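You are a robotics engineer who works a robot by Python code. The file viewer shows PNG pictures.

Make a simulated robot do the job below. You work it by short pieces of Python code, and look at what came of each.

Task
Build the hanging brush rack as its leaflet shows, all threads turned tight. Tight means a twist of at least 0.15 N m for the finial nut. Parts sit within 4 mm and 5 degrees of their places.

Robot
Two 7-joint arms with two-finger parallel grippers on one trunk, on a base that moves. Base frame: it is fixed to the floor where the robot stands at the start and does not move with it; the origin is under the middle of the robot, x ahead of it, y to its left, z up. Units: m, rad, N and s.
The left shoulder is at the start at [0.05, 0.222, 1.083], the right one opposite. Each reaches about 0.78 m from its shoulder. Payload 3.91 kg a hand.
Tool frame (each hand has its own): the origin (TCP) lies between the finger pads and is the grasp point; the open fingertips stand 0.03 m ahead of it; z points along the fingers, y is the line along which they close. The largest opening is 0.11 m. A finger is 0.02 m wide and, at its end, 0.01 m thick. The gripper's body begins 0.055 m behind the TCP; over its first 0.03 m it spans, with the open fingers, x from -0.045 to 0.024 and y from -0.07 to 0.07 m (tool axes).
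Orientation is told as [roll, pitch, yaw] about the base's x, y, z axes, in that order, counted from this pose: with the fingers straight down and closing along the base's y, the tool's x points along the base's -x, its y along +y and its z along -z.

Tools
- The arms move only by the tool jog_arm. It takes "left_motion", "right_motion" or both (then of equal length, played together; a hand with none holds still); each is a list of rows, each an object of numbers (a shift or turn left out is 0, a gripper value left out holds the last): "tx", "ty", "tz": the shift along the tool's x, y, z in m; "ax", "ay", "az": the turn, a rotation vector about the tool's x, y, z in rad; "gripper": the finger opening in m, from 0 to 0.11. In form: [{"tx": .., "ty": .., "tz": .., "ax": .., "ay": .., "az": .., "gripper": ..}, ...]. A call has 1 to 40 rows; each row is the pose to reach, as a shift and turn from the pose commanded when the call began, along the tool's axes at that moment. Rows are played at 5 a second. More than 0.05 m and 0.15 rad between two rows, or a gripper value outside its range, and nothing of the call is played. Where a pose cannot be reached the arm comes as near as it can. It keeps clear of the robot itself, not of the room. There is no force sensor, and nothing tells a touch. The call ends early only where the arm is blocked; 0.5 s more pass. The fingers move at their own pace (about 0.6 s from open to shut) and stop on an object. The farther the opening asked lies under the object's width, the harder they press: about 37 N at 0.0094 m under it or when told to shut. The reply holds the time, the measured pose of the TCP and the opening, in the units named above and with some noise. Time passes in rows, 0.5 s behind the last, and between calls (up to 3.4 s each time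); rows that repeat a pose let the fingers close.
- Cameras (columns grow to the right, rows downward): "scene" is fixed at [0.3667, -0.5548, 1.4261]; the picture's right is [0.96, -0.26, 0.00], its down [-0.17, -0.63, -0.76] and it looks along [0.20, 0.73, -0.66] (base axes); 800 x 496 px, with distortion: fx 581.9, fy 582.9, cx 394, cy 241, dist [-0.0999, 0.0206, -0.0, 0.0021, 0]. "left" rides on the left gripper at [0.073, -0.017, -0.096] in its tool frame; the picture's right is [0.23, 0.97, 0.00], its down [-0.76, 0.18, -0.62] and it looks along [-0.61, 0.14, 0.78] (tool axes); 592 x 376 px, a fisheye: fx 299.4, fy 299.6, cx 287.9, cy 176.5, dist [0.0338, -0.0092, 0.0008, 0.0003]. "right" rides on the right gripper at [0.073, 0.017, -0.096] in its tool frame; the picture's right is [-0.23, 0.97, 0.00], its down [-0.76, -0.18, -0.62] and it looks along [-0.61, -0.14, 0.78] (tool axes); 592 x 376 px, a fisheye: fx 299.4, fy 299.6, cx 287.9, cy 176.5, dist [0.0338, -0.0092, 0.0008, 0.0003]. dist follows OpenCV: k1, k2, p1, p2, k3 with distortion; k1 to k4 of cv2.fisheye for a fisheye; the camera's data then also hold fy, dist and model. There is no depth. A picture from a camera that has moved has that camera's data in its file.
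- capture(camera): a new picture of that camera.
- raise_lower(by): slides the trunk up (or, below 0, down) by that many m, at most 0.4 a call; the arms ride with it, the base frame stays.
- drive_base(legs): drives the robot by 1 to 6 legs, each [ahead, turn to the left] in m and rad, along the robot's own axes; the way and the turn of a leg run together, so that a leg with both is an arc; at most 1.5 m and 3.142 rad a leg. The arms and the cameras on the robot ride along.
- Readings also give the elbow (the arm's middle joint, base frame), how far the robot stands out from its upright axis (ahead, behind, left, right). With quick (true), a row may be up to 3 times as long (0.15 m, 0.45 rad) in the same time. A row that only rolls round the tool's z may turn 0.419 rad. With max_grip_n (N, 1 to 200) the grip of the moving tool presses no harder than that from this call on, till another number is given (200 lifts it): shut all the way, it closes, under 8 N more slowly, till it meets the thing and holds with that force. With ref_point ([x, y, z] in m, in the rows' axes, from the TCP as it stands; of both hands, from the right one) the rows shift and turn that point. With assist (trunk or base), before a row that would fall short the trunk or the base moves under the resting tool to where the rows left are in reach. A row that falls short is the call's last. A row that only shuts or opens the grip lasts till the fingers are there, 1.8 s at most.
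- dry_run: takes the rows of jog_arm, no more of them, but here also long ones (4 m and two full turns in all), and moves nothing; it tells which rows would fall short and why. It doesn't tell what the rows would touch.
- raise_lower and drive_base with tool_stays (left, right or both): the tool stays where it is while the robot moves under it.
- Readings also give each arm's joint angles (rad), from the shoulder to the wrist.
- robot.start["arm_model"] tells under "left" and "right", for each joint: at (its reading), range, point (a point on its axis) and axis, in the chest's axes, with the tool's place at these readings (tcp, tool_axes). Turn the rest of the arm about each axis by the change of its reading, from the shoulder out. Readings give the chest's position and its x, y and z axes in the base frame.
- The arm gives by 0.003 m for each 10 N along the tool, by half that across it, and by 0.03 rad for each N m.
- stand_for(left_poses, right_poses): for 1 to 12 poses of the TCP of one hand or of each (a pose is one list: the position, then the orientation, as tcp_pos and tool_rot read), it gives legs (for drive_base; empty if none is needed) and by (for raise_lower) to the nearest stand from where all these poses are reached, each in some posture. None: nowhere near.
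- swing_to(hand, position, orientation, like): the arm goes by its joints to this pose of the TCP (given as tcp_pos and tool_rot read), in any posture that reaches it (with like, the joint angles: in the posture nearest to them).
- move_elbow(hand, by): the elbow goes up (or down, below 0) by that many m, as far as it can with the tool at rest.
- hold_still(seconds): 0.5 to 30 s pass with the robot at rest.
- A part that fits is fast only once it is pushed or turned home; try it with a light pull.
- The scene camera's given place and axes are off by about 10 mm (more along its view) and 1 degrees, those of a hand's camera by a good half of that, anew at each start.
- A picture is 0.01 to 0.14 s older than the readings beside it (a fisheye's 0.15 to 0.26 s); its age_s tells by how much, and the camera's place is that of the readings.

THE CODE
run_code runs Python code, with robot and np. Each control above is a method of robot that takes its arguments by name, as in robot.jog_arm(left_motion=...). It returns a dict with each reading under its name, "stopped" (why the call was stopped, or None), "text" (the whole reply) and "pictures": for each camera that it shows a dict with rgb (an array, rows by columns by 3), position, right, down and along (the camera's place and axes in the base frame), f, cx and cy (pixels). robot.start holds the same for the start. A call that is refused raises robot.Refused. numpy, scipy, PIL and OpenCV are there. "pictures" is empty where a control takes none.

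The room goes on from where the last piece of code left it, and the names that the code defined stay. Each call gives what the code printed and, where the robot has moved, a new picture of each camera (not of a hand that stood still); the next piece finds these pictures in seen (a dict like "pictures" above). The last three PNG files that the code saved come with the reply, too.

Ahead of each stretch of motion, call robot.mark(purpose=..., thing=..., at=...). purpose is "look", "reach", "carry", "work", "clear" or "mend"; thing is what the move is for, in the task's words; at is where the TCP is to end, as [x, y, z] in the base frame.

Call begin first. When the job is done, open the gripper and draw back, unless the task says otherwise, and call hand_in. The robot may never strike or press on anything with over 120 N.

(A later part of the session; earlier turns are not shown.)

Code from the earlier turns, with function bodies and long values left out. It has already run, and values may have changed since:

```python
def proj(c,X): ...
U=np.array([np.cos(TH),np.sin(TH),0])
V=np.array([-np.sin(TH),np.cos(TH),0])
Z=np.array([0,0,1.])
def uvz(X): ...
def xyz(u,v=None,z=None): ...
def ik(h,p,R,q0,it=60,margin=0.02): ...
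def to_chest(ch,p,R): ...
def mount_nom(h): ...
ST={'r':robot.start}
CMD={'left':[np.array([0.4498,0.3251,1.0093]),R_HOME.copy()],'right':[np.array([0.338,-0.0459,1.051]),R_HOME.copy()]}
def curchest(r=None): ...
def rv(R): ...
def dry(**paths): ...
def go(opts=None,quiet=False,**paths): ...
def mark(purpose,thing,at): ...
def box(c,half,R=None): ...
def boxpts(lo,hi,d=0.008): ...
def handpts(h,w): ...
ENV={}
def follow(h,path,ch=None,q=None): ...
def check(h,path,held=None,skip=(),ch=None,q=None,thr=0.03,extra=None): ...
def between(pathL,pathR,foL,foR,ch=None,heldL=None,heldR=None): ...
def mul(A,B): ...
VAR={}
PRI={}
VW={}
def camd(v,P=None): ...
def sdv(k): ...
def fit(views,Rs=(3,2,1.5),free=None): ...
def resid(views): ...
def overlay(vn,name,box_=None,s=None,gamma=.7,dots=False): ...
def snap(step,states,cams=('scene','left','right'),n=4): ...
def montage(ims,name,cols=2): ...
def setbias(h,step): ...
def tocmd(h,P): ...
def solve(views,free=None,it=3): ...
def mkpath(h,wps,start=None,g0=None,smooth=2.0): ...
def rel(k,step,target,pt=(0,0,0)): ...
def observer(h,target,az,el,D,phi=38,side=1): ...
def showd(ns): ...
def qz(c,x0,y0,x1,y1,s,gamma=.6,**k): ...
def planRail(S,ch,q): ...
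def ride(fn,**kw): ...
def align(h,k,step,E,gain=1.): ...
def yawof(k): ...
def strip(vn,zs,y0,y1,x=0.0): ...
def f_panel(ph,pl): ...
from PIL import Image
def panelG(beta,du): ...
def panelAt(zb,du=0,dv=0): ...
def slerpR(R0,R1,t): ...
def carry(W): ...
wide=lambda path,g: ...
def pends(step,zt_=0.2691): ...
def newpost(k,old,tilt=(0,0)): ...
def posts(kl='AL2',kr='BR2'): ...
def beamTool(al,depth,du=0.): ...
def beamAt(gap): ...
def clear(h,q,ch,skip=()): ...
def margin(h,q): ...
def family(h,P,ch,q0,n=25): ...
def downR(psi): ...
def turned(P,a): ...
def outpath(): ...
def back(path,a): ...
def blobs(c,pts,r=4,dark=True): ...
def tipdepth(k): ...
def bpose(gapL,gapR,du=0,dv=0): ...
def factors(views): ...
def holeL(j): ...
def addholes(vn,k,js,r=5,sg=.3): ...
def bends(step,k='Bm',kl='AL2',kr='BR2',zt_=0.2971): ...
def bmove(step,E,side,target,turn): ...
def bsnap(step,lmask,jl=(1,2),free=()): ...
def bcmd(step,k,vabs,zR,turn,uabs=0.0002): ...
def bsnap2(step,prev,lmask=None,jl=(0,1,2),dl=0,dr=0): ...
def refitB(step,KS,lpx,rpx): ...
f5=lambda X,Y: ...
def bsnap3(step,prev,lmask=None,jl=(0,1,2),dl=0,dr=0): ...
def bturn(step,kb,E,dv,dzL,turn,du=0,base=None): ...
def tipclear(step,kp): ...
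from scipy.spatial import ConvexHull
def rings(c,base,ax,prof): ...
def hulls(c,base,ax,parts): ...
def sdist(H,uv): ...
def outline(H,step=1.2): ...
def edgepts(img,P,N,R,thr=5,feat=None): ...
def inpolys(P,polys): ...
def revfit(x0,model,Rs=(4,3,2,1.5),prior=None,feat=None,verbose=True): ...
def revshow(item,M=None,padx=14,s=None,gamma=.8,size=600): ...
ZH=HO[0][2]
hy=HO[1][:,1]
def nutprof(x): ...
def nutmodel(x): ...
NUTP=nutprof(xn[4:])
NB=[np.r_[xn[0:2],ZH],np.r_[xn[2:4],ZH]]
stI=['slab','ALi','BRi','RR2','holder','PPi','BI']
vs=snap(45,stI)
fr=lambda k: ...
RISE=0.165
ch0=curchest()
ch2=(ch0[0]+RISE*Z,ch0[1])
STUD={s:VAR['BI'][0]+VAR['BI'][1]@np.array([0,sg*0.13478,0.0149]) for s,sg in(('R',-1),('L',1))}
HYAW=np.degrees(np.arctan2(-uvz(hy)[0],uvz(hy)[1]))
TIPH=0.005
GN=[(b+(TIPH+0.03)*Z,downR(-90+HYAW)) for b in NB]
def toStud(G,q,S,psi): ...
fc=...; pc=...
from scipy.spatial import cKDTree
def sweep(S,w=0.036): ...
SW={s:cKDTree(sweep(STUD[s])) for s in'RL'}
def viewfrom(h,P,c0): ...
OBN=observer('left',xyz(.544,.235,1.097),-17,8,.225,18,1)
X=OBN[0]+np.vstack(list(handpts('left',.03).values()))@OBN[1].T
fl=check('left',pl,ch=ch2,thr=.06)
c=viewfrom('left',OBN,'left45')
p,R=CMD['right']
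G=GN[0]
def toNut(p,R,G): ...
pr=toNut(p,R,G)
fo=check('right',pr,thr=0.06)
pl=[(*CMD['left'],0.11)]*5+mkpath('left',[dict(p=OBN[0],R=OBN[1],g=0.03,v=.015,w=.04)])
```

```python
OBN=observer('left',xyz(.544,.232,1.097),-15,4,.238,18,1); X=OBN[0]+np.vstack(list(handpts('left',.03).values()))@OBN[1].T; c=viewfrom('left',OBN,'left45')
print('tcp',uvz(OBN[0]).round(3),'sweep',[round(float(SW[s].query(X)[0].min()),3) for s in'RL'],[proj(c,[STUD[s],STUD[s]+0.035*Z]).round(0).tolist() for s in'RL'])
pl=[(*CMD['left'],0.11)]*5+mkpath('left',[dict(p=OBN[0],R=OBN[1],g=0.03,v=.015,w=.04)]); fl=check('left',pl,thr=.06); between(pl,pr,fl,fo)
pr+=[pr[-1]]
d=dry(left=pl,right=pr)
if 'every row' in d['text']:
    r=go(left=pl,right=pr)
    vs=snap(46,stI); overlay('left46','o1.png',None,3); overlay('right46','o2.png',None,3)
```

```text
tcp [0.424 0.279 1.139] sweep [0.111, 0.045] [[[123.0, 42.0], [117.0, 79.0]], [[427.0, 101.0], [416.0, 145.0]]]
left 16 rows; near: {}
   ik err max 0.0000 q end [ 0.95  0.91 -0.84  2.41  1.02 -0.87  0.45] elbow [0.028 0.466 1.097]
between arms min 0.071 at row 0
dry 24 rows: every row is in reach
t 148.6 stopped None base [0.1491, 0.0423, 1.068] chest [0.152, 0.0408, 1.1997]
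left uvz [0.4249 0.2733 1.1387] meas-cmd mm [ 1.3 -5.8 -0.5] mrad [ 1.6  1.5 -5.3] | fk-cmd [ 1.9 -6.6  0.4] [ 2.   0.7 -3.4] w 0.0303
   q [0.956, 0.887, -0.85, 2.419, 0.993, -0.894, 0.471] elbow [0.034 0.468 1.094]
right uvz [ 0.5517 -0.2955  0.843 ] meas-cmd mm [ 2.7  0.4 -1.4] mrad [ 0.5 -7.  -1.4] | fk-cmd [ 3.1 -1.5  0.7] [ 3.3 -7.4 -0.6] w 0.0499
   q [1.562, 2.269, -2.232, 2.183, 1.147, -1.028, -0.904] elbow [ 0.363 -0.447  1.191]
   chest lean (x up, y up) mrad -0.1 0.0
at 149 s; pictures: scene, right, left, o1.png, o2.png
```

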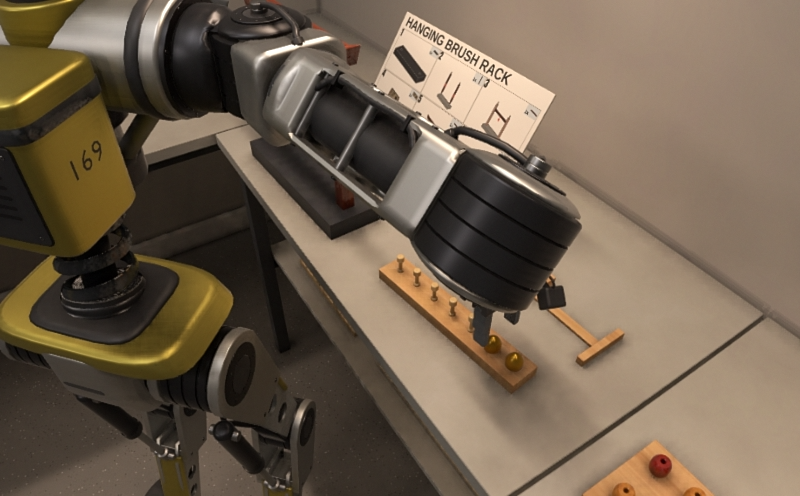

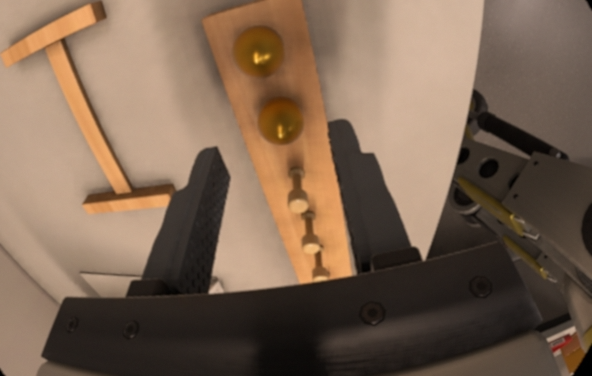

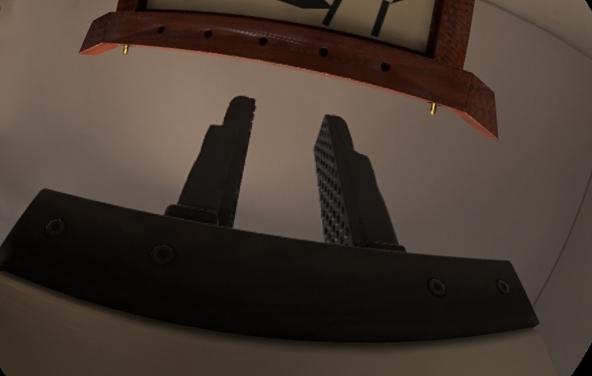

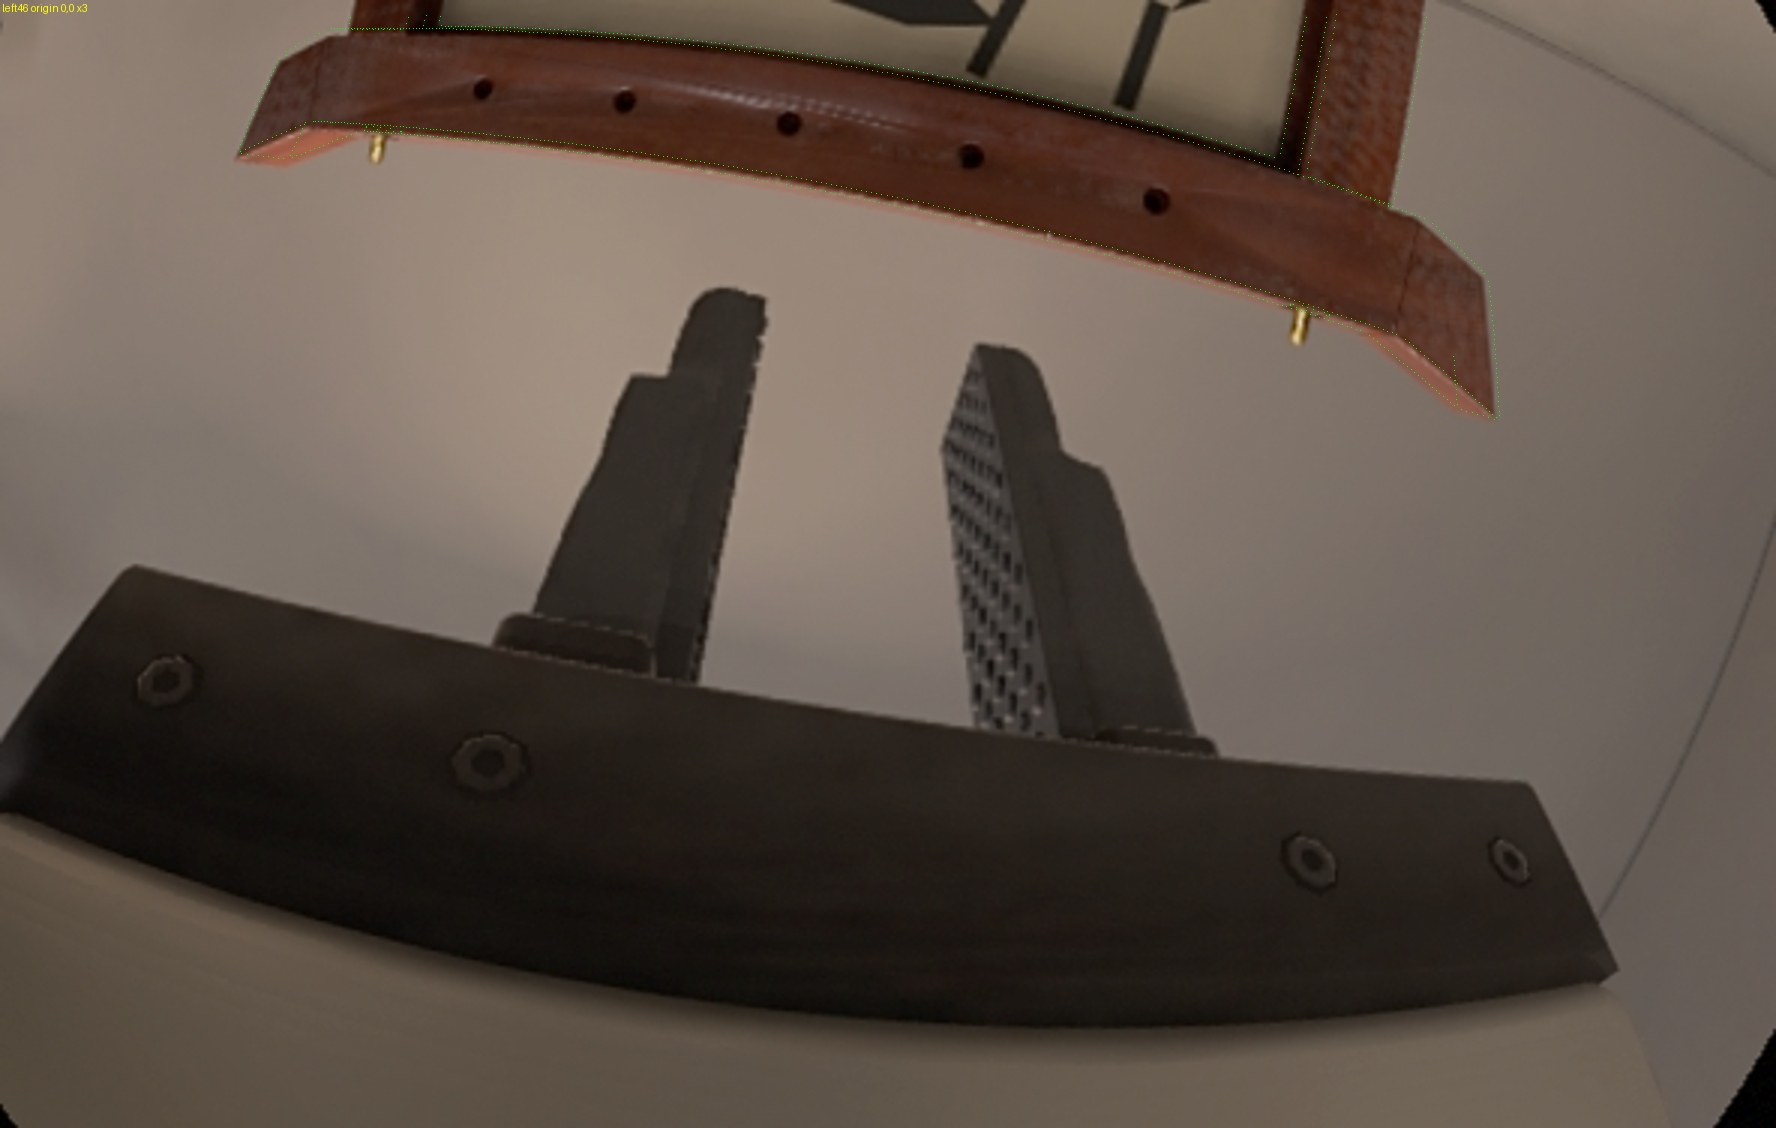

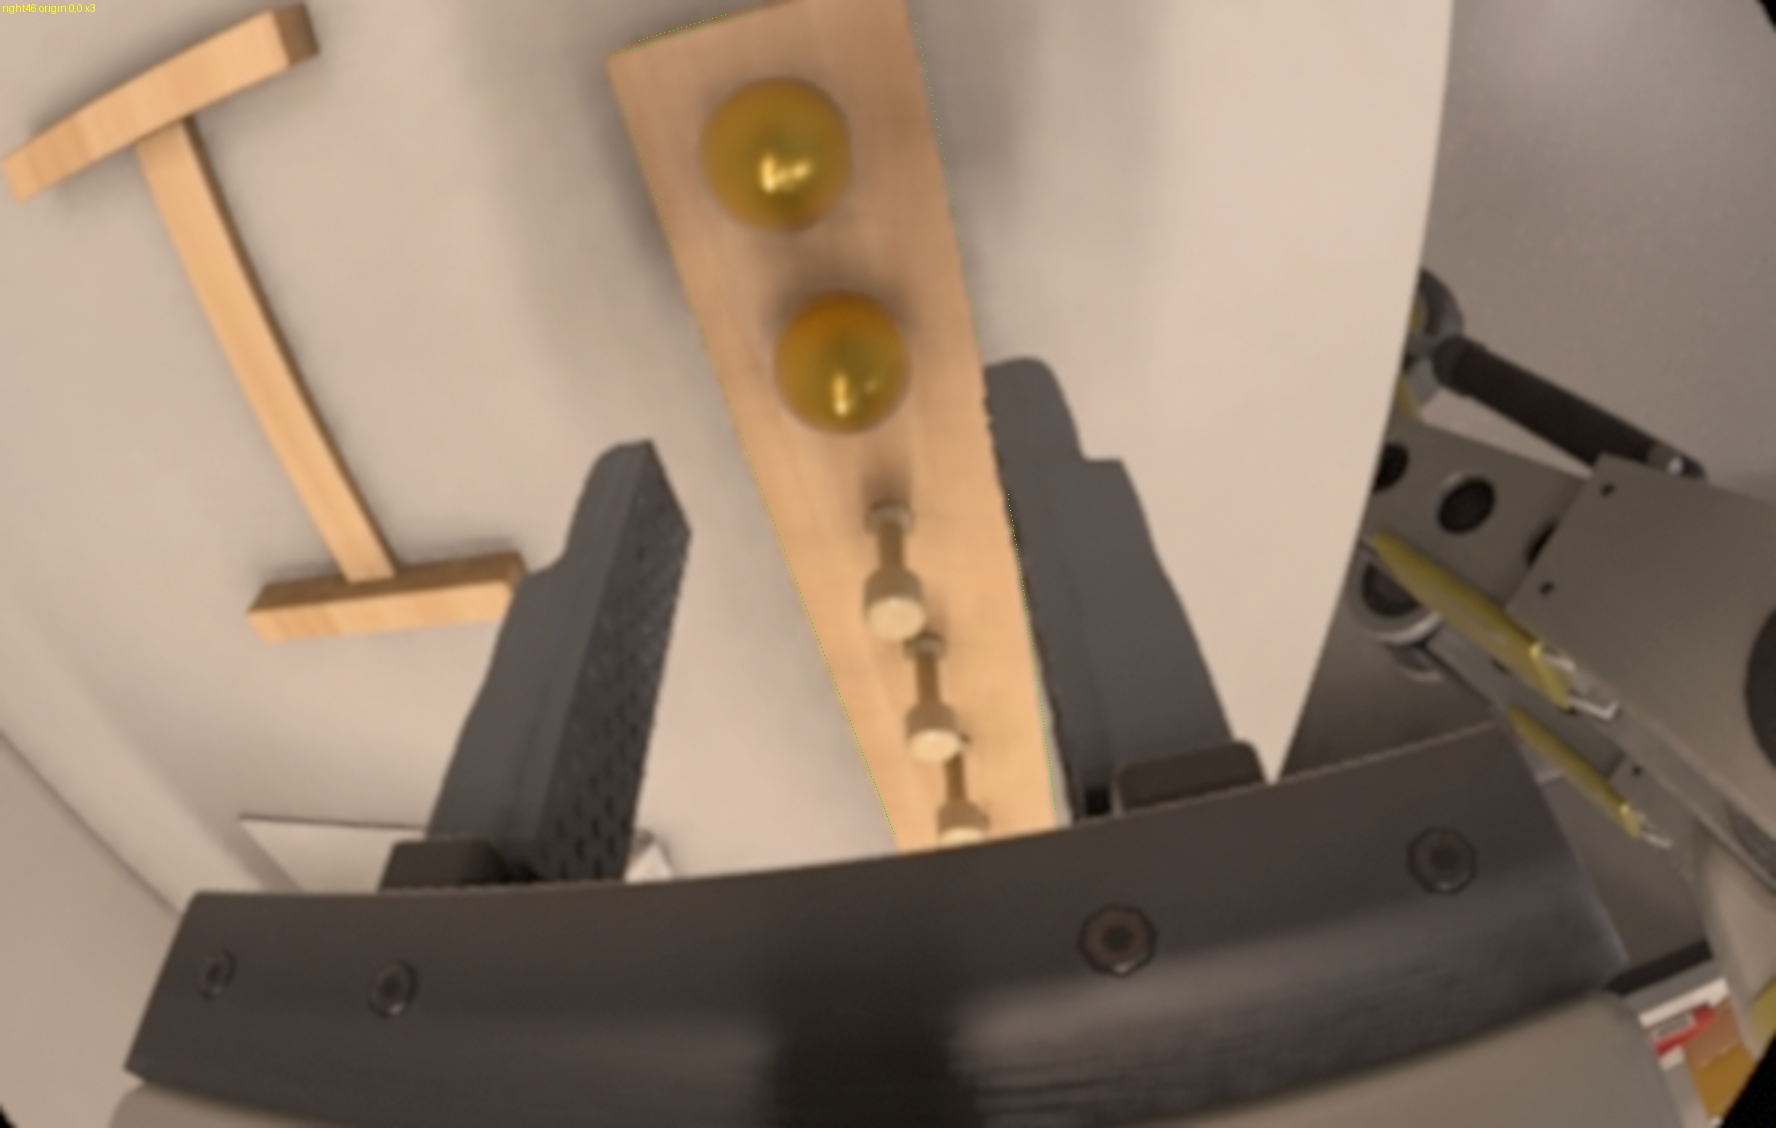

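```python
VW['right46']['only']=['holder']; VW['scene46']['only']=['holder']; VW['scene46']['masks']=[[(0,0),(800,0),(800,200),(580,220),(565,310),(490,320),(410,260),(0,240)]]
VW['left46']['only']=['BI','ALi','BRi']
addholes('left46','BI',(-2,-1,0,1,2)); solve(['left46'],lambda k:k=='t_left_46'); addholes('left46','BI',(-2,-1,0,1,2))
va=vs+['left45','right45','scene45']
PRI['BI']=(PRI['BI'][0],np.array([.004,.004,.002,.004,.01,.01]))
fr=lambda k:k in('t_right_46','t_left_46','t_right_45','t_left_45','BI','d_beam','PPi','ALi','BRi')
fit(va,(3,2,1.5),free=fr); resid(va); showd(['beam']); rel('BI',46,beamAt(0)); setbias('right',46); setbias('left',46)
c=camd('right46')
def m46(x): return [(c,VW['right46']['img'],np.r_[x[2*i:2*i+2],ZH],Z,NUTP,None) for i in(0,1)]
x46,M,s=revfit(np.r_[NB[0][:2],NB[1][:2]],m46,(3,2,1.5),feat=(0,.3,1))
NB46=[np.r_[x46[2*i:2*i+2],ZH] for i in(0,1)]; print([uvz(a-b).round(4) for a,b in zip(NB46,NB)])
T=VAR['t_right_46']; print('nut base in tool',T[1].T@(NB46[0]-T[0])*1e3,'tool tilt',uvz(rv(T[1]@GN[0][1].T))*1e3)
it=m46(x46); montage([revshow(it[i],M[i]) for i in(0,1)],'m1.png',2); overlay('left46','o1.png',(60,0,520,150),4)
```

```text
left46 -2 [-1.1  3. ]; left46 -1 [-1.38  2.89]; left46 0 [-1.77  2.57]; left46 1 [-1.54  2.13]; left46 2 [-2.23  1.59]; 
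left46 -2 [-0.01  0.17]; left46 -1 [-0.02  0.18]; left46 0 [-0.12  0.07]; left46 1 [ 0.35 -0.07]; left46 2 [-0.2  -0.22]; 
('scene46', 'holder') 163 med 0.06; ('left46', 'ALi') 56 med 0.19; ('left46', 'BRi') 6 med 0.08; ('left46', 'BI') 691 med 0.23; ('right46', 'holder') 299 med 0.16; ('left45', 'ALi') 34 med 0.17; ('left45', 'PPi') 14 med 0.12; ('left45', 'BI') 469 med 0.19; ('right45', 'slab') 153 med 0.17; ('right45', 'ALi') 283 med 0.20; ('right45', 'RR2') 292 med 0.36; ('right45', 'PPi') 318 med 0.07; ('right45', 'BI') 347 med 0.60; ('scene45', 'slab') 72 med 0.07; ('scene45', 'BRi') 67 med 0.13; ('scene45', 'holder') 395 med 0.07; ('scene45', 'BI') 10 med 0.11; ('right45', 'BI', -1) [ 3.3 -0.6]; ('right45', 'BI', 0) [ 2.4 -0.1]; ('right45', 'BI', 1) [ 1.6 -0.3]; 
beam {'T': 26.69, 'L': 312.83, 'H': 29.7, 'yb': 175.21, 'zb': -6.15, 'yt': 189.49, 'zt': 26.28, 'm': 10.63} [0.28 0.75 0.1  0.28 0.26 0.17 0.13 0.24]
BI (0, 0, 0) offset mm [-0.5   0.75  0.47] sd [0.2  0.21 0.2 ] turn mrad [ 2.5  7.5 -0.7]
right true-cmd mm [2.5 0.2 0.5] tool-axes mrad [ 6.9 -2.2  2.1]
left true-cmd mm [ 0.6 -5.  -0.8] tool-axes mrad [5.8 4.3 5.7]
n [123, 130] med 0.42
[array([ 0.0006, -0.0007,  0.    ]), array([-0.0002, -0.0011,  0.    ])]
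nut base in tool [ 0.9047  2.4666 65.4569] tool tilt [ 2.6756 -6.7322 -2.0753]
at 149 s; pictures: m1.png, o1.png
```

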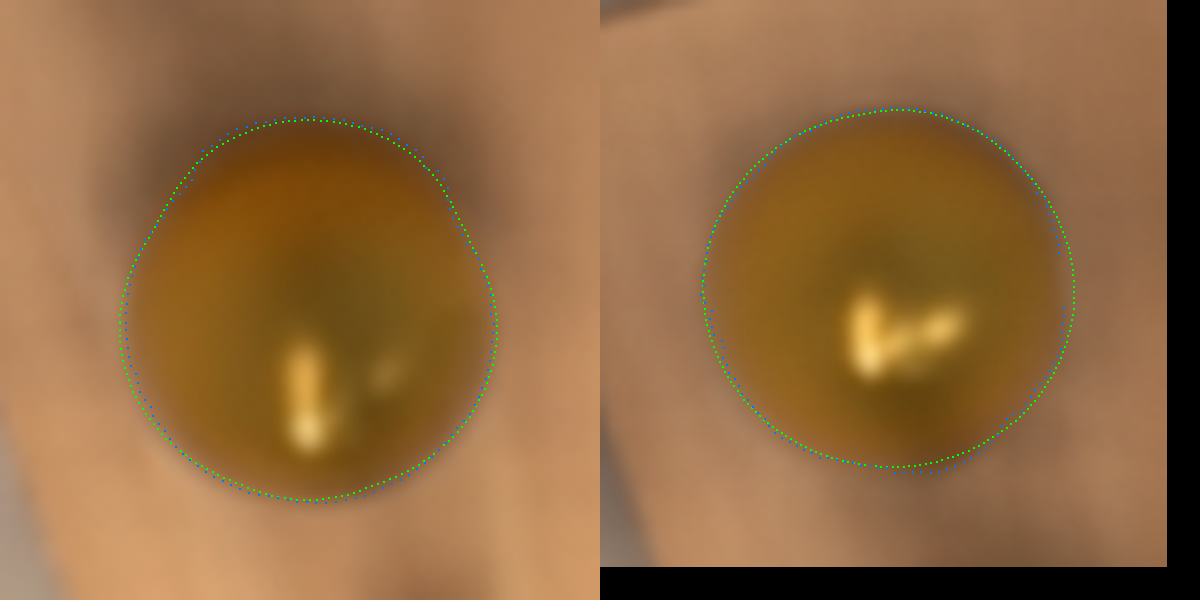

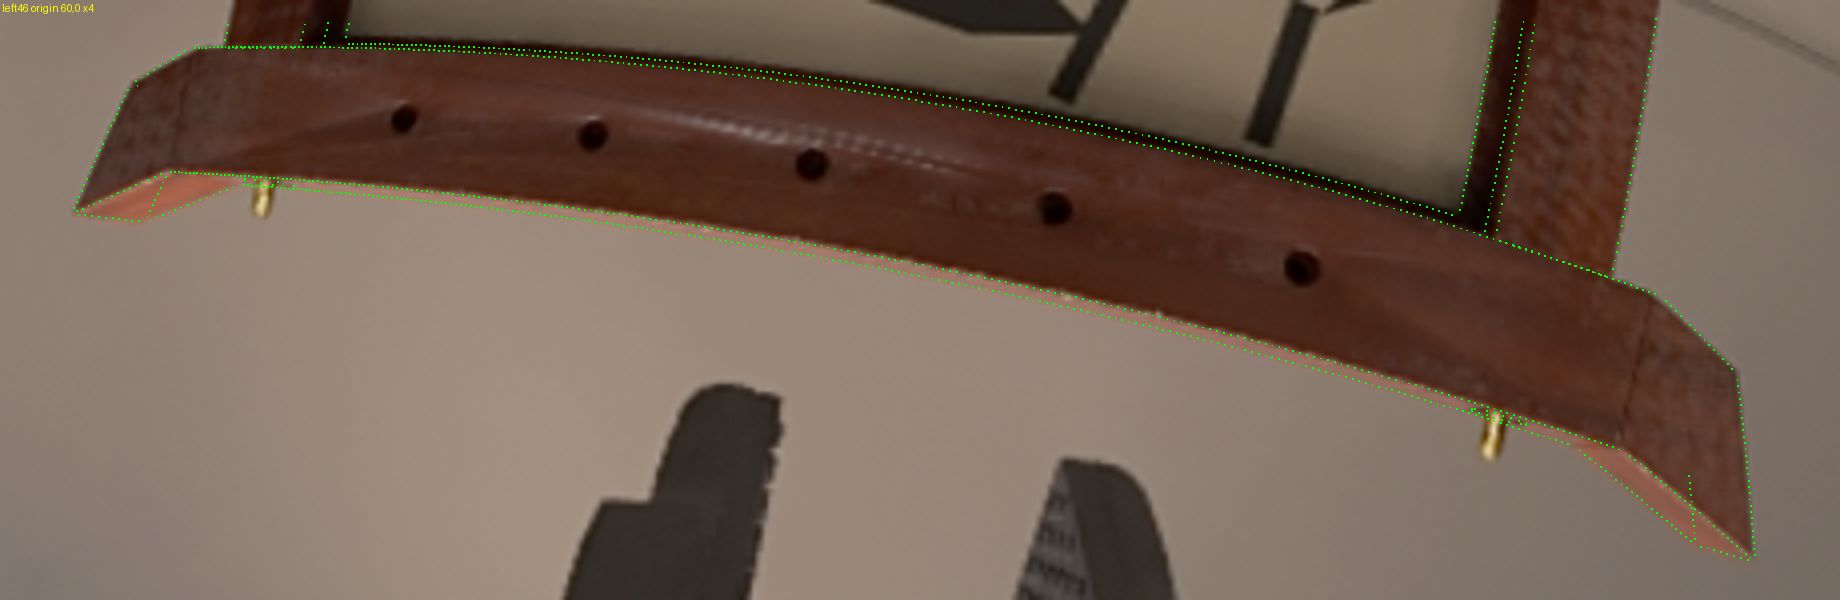

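```python
VAR['d_beam'][0]=0.025
fit(['left46','left45'],(2,1.5),free=lambda k:k in('t_left_46','BI'))
rel('BI',46,beamAt(0))
GN=[(b+(TIPH+0.03)*Z,downR(-90+HYAW)) for b in NB46]
C=tocmd('right',GN[0]); p,R=CMD['right']
path=mkpath('right',[dict(p=C[0]+0.018*Z,R=C[1],n=1.5),dict(p=C[0],v=0.008)],smooth=1); path+=[path[-1]]
r=go(right=path)
def nutInTool(step,x0=(0,0,0.035),freez=False,ax=np.array([0,0,-1.]),show_=True,R_=(4,3,2,1.5)):
    """base of the held / straddled nut in the right tool's frame"""
    c=camd(f'right{step}',VAR['m_right']); w=VW[f'right{step}']['c']['rd']['right_width']
    FH=[ConvexHull(proj(c,boxpts((-.0105,min(s*w/2,s*(w/2+.016)),-.05),(.0105,max(s*w/2,s*(w/2+.016)),.0305),.01))) for s in(1,-1)]
    mod=lambda x:[(c,VW[f'right{step}']['img'],np.r_[x[:2],x[2] if freez else x0[2]],ax,NUTP,lambda P:sdist(FH,P)>3)]
    x,M,s=revfit(np.array(x0[:3 if freez else 2]),mod,R_,feat=(0,.3,1)); it=mod(x)[0]; print('nut base in tool',(it[2]*1e3).round(2))
    if show_: revshow(it,M[0],padx=30,size=800).save('n1.png')
    return it[2]
vs=snap(47,stI,cams=('right',)); VW['right47']['only']=['holder']; fit(vs,(3,2,1.5),free=lambda k:k=='t_right_47'); setbias('right',47)
T=VAR['t_right_47']; nb=T[1].T@(NB46[0]-T[0]); print(nb*1e3,'tilt',uvz(rv(T[1]@GN[0][1].T))*1e3); nutInTool(47,nb)
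```

```text
BI (0, 0, 0) offset mm [-0.78  0.75  0.74] sd [0.17 0.07 0.11] turn mrad [  0.9 -10.9  -1. ]
t 150.1 stopped None base [0.1491, 0.0423, 1.068] chest [0.1519, 0.0407, 1.1996]
right uvz [ 0.5502 -0.2976  0.8132] meas-cmd mm [ 3.2 -0.8 -0.7] mrad [ 3.7 -6.7  1.5] | fk-cmd [ 3.5 -2.  -0.6] [ 3.6 -6.7  3.9] w 0.0499
   q [1.599, 2.201, -2.365, 2.108, 1.094, -0.939, -0.869] elbow [ 0.38  -0.445  1.182]
   chest lean (x up, y up) mrad 0.0 0.0
right true-cmd mm [ 4.  -1.9  0. ] tool-axes mrad [ 7.7 -4.  -2.6]
[-2.2093  1.3062 34.5347] tilt [ 1.8584 -0.601   4.6243]
n [132] med 0.33
nut base in tool [-0.48  1.35 34.53]
at 150 s; pictures: scene, right, n1.png
```

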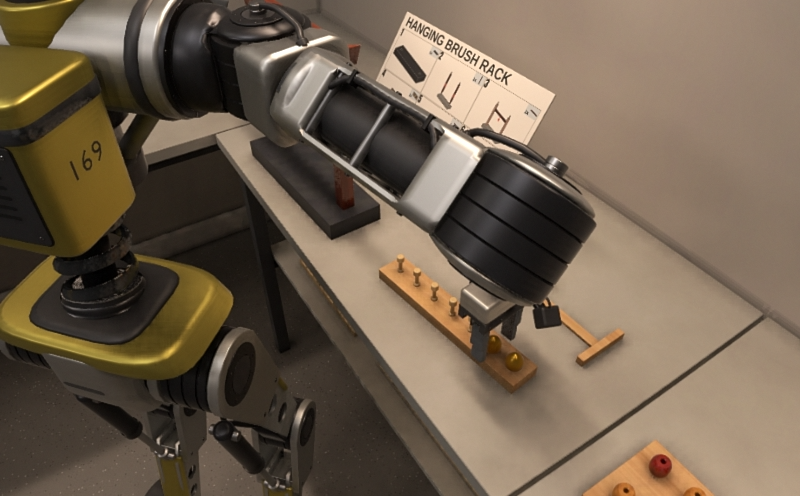

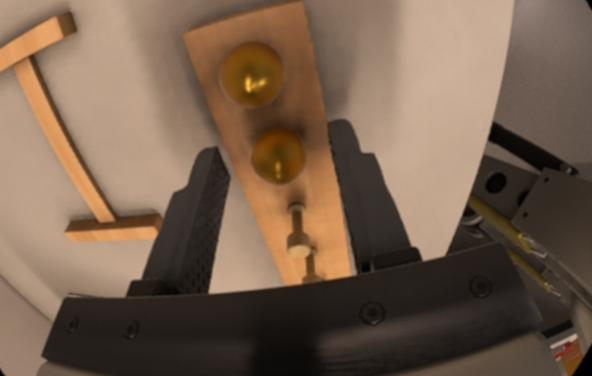

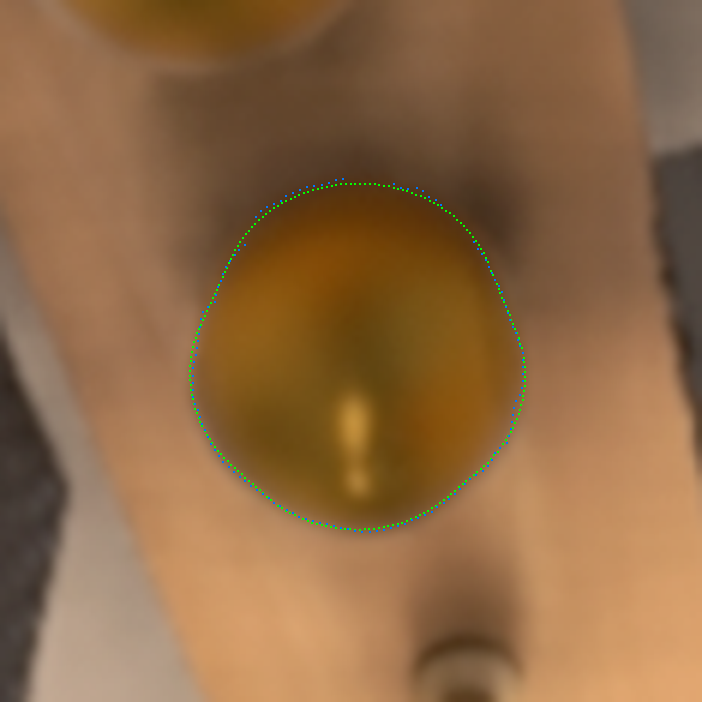

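```python
p,R=CMD['right']; p1=p+R@np.array([-0.0005,0.0016,-0.0003])
r=go(dict(max_grip_n=20),right=[(p1,R,0.05)]*2+[(p1,R,0.0)])
vs=snap(48,stI,cams=('right',)); nb48=nutInTool(48,(0,0,0.0348)); a=Image.open('n1.png')
mark('carry','finial nut',STUD['R']+(TIPH+0.03)*Z)
r=go(right=[(p1+z*Z,R,0.0) for z in(0.002,0.006,0.012,0.018,0.018)])
vs=snap(49,stI,cams=('right','scene')); nb49=nutInTool(49,(0,0,0.0348)); montage([a,Image.open('n1.png')],'m1.png',2)
qz(VW['scene49']['c'],450,290,540,380,10).save('z1.png')
```

```text
t 152.3 stopped None base [0.1491, 0.0423, 1.068] chest [0.1513, 0.0424, 1.1967]
right uvz [ 0.5483 -0.2962  0.8143] meas-cmd mm [2.8 0.2 0.1] mrad [ 1.5 -4.8  3.5] | fk-cmd [ 2.9  0.2 -0.6] [ 4.  -4.3  4.6] w 0.0235
   q [1.592, 2.211, -2.353, 2.122, 1.096, -0.949, -0.871] elbow [ 0.376 -0.443  1.176]
   chest lean (x up, y up) mrad 0.0 0.0
n [68] med 0.37
nut base in tool [-0.46 -0.25 34.8 ]
t 153.5 stopped None base [0.1491, 0.0423, 1.068] chest [0.1513, 0.0424, 1.1967]
right uvz [ 0.5502 -0.2964  0.8332] meas-cmd mm [ 4.8 -0.   1. ] mrad [ 1.5 -4.8  3.5] | fk-cmd [3.8 0.6 0.4] [ 3.  -5.1  4.7] w 0.0237
   q [1.548, 2.239, -2.265, 2.166, 1.134, -0.991, -0.888] elbow [ 0.368 -0.447  1.189]
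   chest lean (x up, y up) mrad 0.0 0.0
n [74] med 0.41
nut base in tool [-0.56 -0.4  34.8 ]
Traceback (most recent call last):
  File "code137", line 6, in <module>
    vs=snap(49,stI,cams=('right','scene')); nb49=nutInTool(49,(0,0,0.0348)); montage([a,Image.open('n1.png')],'m1.png',2)
                                                                             ~~~~~~~^^^^^^^^^^^^^^^^^^^^^^^^^^^^^^^^^^^^^
  File "code26", line 7, in montage
    for i,im in enumerate(ims): M.paste(im,((i%cols)*W,(i//cols)*H))
                                ~~~~~~~^^^^^^^^^^^^^^^^^^^^^^^^^^^^^
OSError: unrecognized data stream contents when reading image file
at 153 s; pictures: scene, right, n1.png
```

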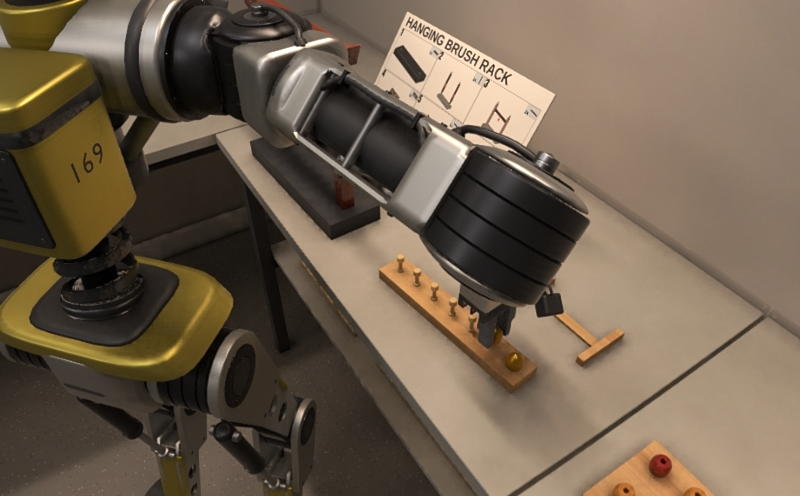

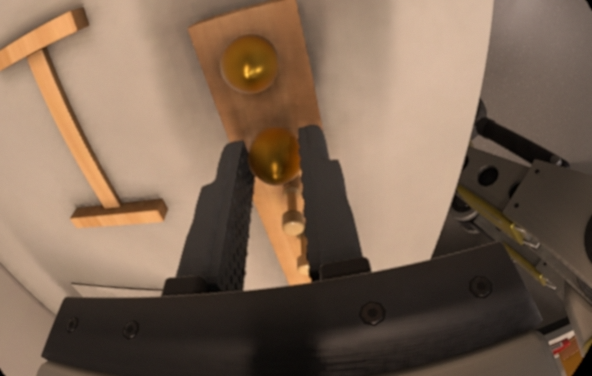

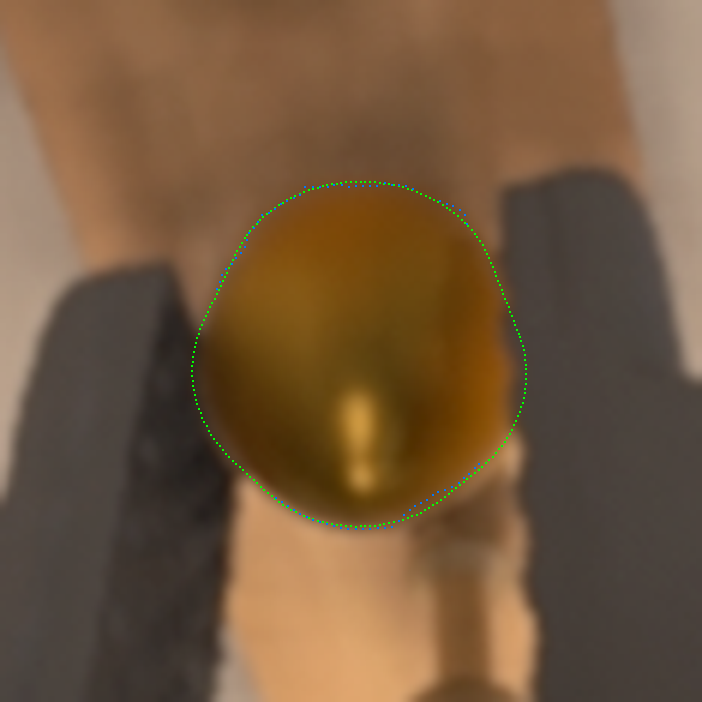

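```python
STUD={s:VAR['BI'][0]+VAR['BI'][1]@np.array([0,sg*0.13478,0.0149]) for s,sg in(('R',-1),('L',1))}
def toStud(S,psi,bias=(0.002,0,0.001)):
    p,R=CMD['right']; H=S+(0.0085+0.025+TIPH+0.03)*Z-xyz(*bias); a0=-90+HYAW; Rr=lambda t:downR(a0+(psi-a0)*t)
    w=[dict(p=p+0.07*Z+0.01*U,v=.03,R=Rr(.05)),dict(p=xyz(.62,-0.2,1.03),R=Rr(.35),v=.043),dict(p=xyz(.61,-0.05,1.175),R=Rr(.65),v=.043)]
    if uvz(S)[1]>0.2: w+=[dict(p=xyz(.565,0.15,1.205),R=Rr(.85),v=.043)]
    w+=[dict(p=H+0.02*Z-0.02*V,R=Rr(.97),v=.04),dict(p=H,R=Rr(1),v=.015)]
    P=mkpath('right',w,smooth=2.5); return P+[P[-1]]
pc=toStud(STUD['R'],88); fc=check('right',wide(pc,.024),thr=0.05,skip=('pegs',)); d=dry(right=pc)
if 'every row' in d['text']:
    r=go(right=pc); print(r['right joints allow a turn about the tool\'s z of'])
    vs=snap(50,stI); overlay('left50','o1.png',(60,0,520,200),4); overlay('right50','o2.png',None,3)
```

```text
right 30 rows; near: {'finger-table': (47.6, 0), 'finger-holder': (29.6, 0), 'finger-tip-1': (28.2, 28), 'finger-postRtop': (29.9, 28), 'finger-beamI': (38.4, 28)}
   ik err max 0.0000 q end [ 1.94  0.84 -1.46  2.01  1.97 -1.81 -2.73] elbow [ 0.625 -0.177  1.276]
dry 30 rows: every row is in reach
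t 159.5 stopped None base [0.1491, 0.0423, 1.068] chest [0.1508, 0.0425, 1.1998]
right uvz [0.5412 0.0874 1.162 ] meas-cmd mm [ 0.8 -1.4  1.5] mrad [ 9.7 -8.3 -1.3] | fk-cmd [ 0.9 -0.2  1.5] [  7.7 -10.5  -0.8] w 0.0237
   q [1.826, 0.829, -1.325, 2.021, 1.916, -1.873, -2.702] elbow [ 0.635 -0.174  1.257]
   chest lean (x up, y up) mrad 0.0 0.0
[6.109, -0.349]
at 160 s; pictures: scene, right, o1.png, o2.png
```

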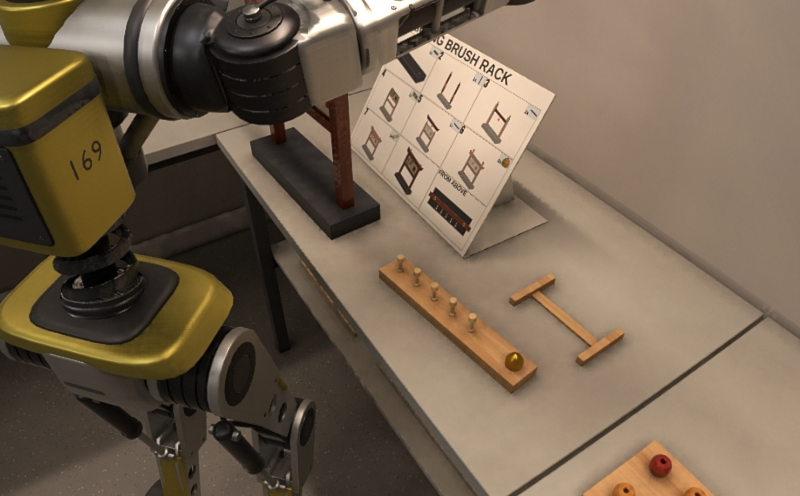

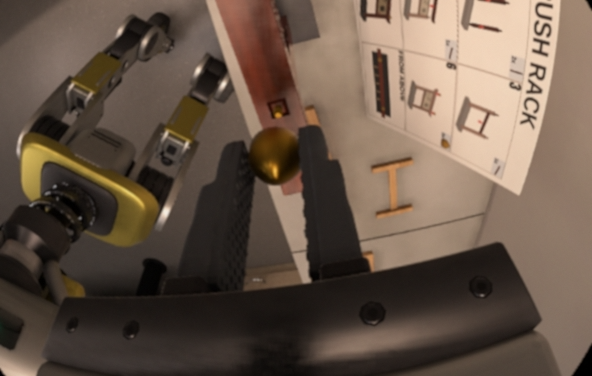

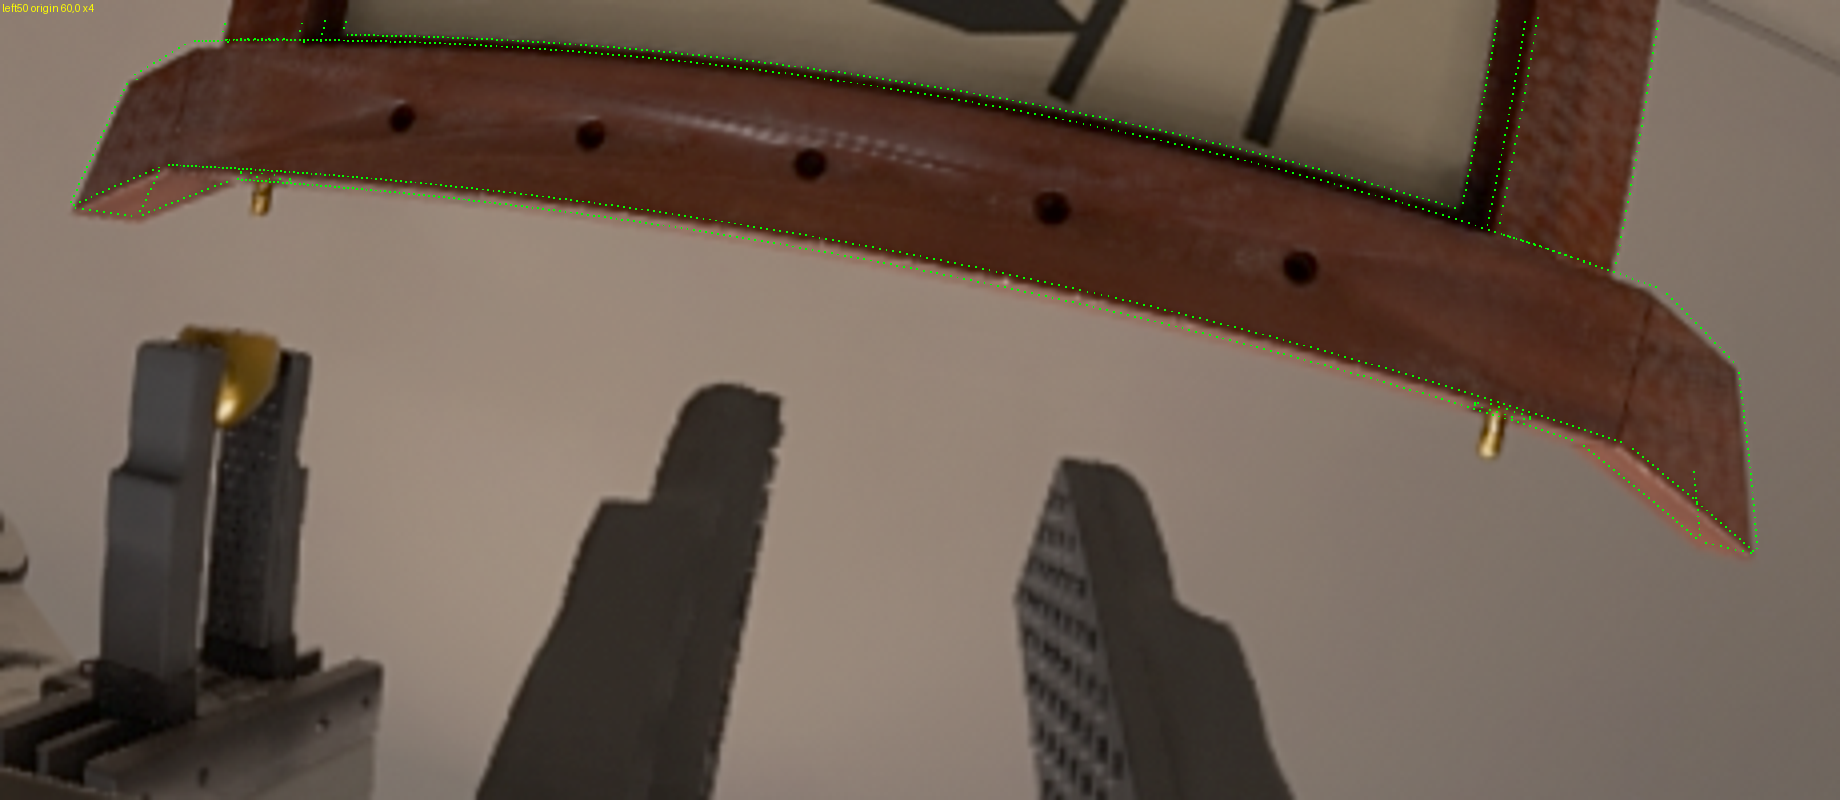

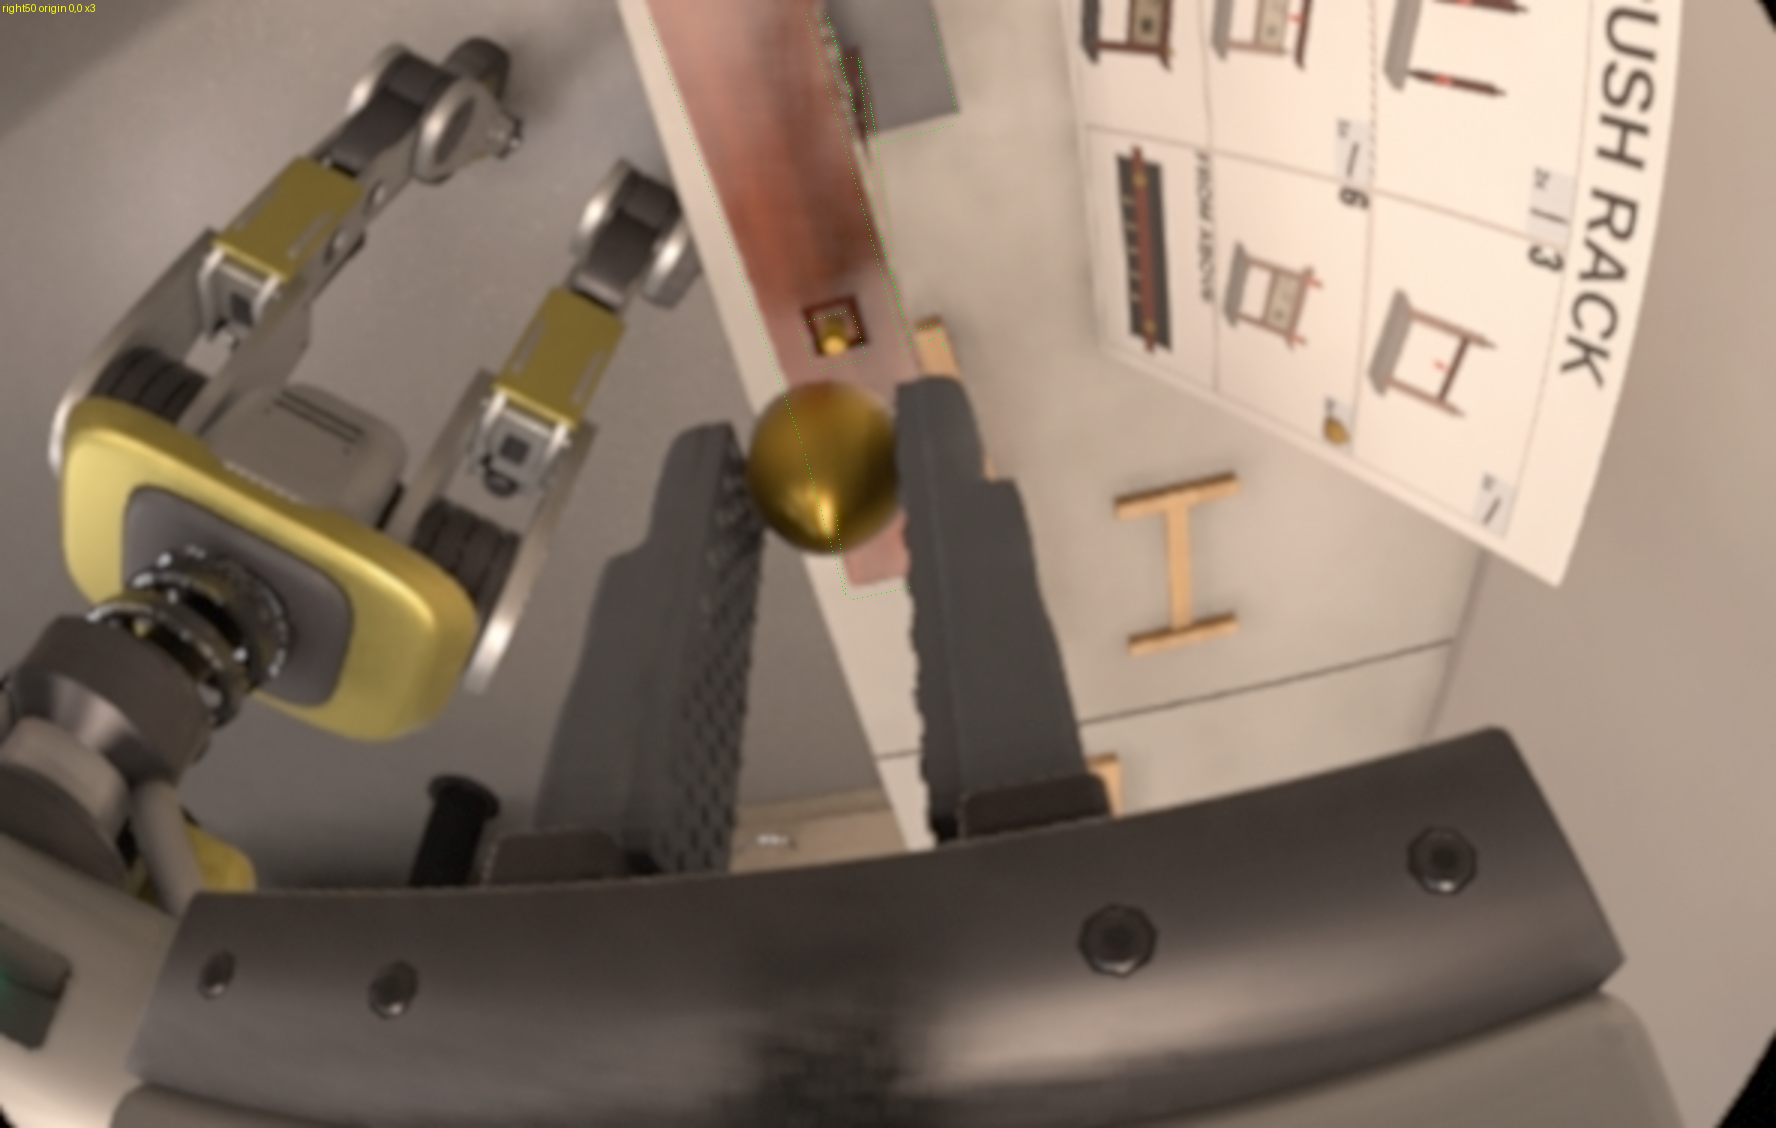

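```python
def fingerH(c,T,w):
    return [ConvexHull(proj(c,T[0]+boxpts((-.0105,min(s*w/2,s*(w/2+t)),z0),(.0105,max(s*w/2,s*(w/2+t)),z1),.01)@T[1].T)) for s in(1,-1) for t,z0,z1 in((.0105,0,.0305),(.015,-.05,.002))]
def tipmeas(step,S,cams=('left','right')):
    """stud as a small cylinder: fit base xy and height"""
    cs=[(camd(f'{c}{step}'),VW[f'{c}{step}']['img']) for c in cams]
    mod=lambda x:[(c,img,np.r_[x[:2],S[2]],Z,[[(0.001,x[3]),(x[2]-.0007,x[3]),(x[2],x[3]-.0007)]],(lambda P,c=c:np.linalg.norm(P-proj(c,S),axis=1)>(3.5 if i==0 else 4.5))) for i,(c,img) in enumerate(cs)]
    x,M,s=revfit(np.r_[S[:2],.0085,.0021],mod,(2.5,2,1.5),feat=(-.3,-.1,1),prior=lambda x:np.array([(x[3]-.0021)/.0004,(x[2]-.0085)/.002])); it=mod(x)
    print('stud',uvz(np.r_[x[:2],S[2]]).round(4),'h %.1f r %.1f'%(x[2]*1e3,x[3]*1e3)); return np.r_[x[:2],S[2]+x[2]],[revshow(a,m,padx=8,size=420) for a,m in zip(it,M)]
def nutmeas(step,b0,free_tilt=False,cams=('left','right'),Rs=(3,2,1.5),zmin=None):
    T=VAR[f't_right_{step}']; w=ST['r']['right_width'] if f'right{step}' not in VW else VW[f'right{step}']['c']['rd']['right_width']; its=[]
    for cn in cams:
        c=camd(f'{cn}{step}'); FH=fingerH(c,T,w)
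        if cn=='left':
            near=0 if (np.array(c['position'])-T[0])@T[1][:,1]>0 else 2; FH=FH[near:near+2] if abs((np.array(c['position'])-T[0])@T[1][:,1])>0.04 else FH
        its.append((c,VW[f'{cn}{step}']['img'],(lambda P,FH=FH,cn=cn:sdist(FH,P)>(1.5 if cn=='left' else 3))))
    ax0=-T[1][:,2]
    mod=lambda x:[(c,img,x[:3],ax0+(xyz(x[3],x[4],0)*10 if free_tilt else 0),NUTP,keep) for c,img,keep in its]
    x,M,s=revfit(np.r_[b0,[0,0] if free_tilt else []],mod,Rs,feat=(-.25,0,1),prior=lambda x:np.r_[(x[:3]-b0)/.004,x[3:]/.005]); it=mod(x)
    print('nut base',uvz(x[:3]).round(4),'in tool',(T[1].T@(x[:3]-T[0])*1e3).round(2),'axis',(uvz(it[0][3])*1e3).round(0)); return x[:3],[revshow(a,m,padx=10,size=560) for a,m in zip(it,M)]
NM=[[(240,120),(308,120),(308,190),(240,190)]]
VW['left50']['only']=['BI','ALi','BRi']; VW['right50']['only']=['BI','slab']; VW['right50']['masks']=NM; VW['scene50']['only']=['holder']
VAR['t_left_50']=VAR['t_left_46']; addholes('left50','BI',(-2,-1,0,1,2))
VAR['t_right_50']=(VAR['t_right_50'][0]-0.002*V,VAR['t_right_50'][1])
fit(vs,(5,4,3,2,1.5),free=lambda k:k in('t_right_50','t_left_50')); resid(vs); setbias('right',50); print(sdv('t_right_50'))
tipR,i1=tipmeas(50,STUD['R']); print('model stud',uvz(STUD['R']).round(4))
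T=VAR['t_right_50']; nb,i2=nutmeas(50,T[0]+T[1]@nb49,True); print('nut-stud',(uvz(nb-tipR)*1e3).round(2)); nb,i2=nutmeas(50,T[0]+T[1]@nb49); print('nut-stud',(uvz(nb-tipR)*1e3).round(2),'tool tilt',(uvz(-T[1][:,2])*1e3).round(1))
montage(i1+i2,'m1.png',4); overlay('right50','o2.png',(190,0,350,210),6)
```

```text
left50 -2 [-0.52  0.46]; left50 -1 [-0.75  0.7 ]; left50 0 [-0.73  0.4 ]; left50 1 [-0.45  0.45]; left50 2 [-0.63  0.3 ]; 
('scene50', 'holder') 400 med 0.09; ('left50', 'ALi') 56 med 0.13; ('left50', 'BRi') 6 med 0.13; ('left50', 'BI') 716 med 0.19; ('right50', 'slab') 39 med 0.11; ('right50', 'BI') 146 med 0.31; 
right true-cmd mm [-0.2 -3.5  1. ] tool-axes mrad [-7.5  1.4  4. ]
[0.12 0.28 0.4  1.15 0.98 2.  ]
n [11, 11] med 0.15
stud [0.5423 0.0882 1.093 ] h 7.9 r 2.1
model stud [0.5424 0.0888 1.093 ]
n [41, 78] med 0.24
nut base [0.5401 0.0858 1.1287] in tool [ 0.49 -0.41 32.92] axis [  -1.   17. 1000.]
nut-stud [-2.28 -2.41 27.76]
n [41, 79] med 0.27
nut base [0.5401 0.0859 1.1287] in tool [ 0.61 -0.36 32.93] axis [  -8.   -1. 1000.]
nut-stud [-2.22 -2.29 27.75] tool tilt [  -7.6   -1.1 1000. ]
at 160 s; pictures: o2.png
```

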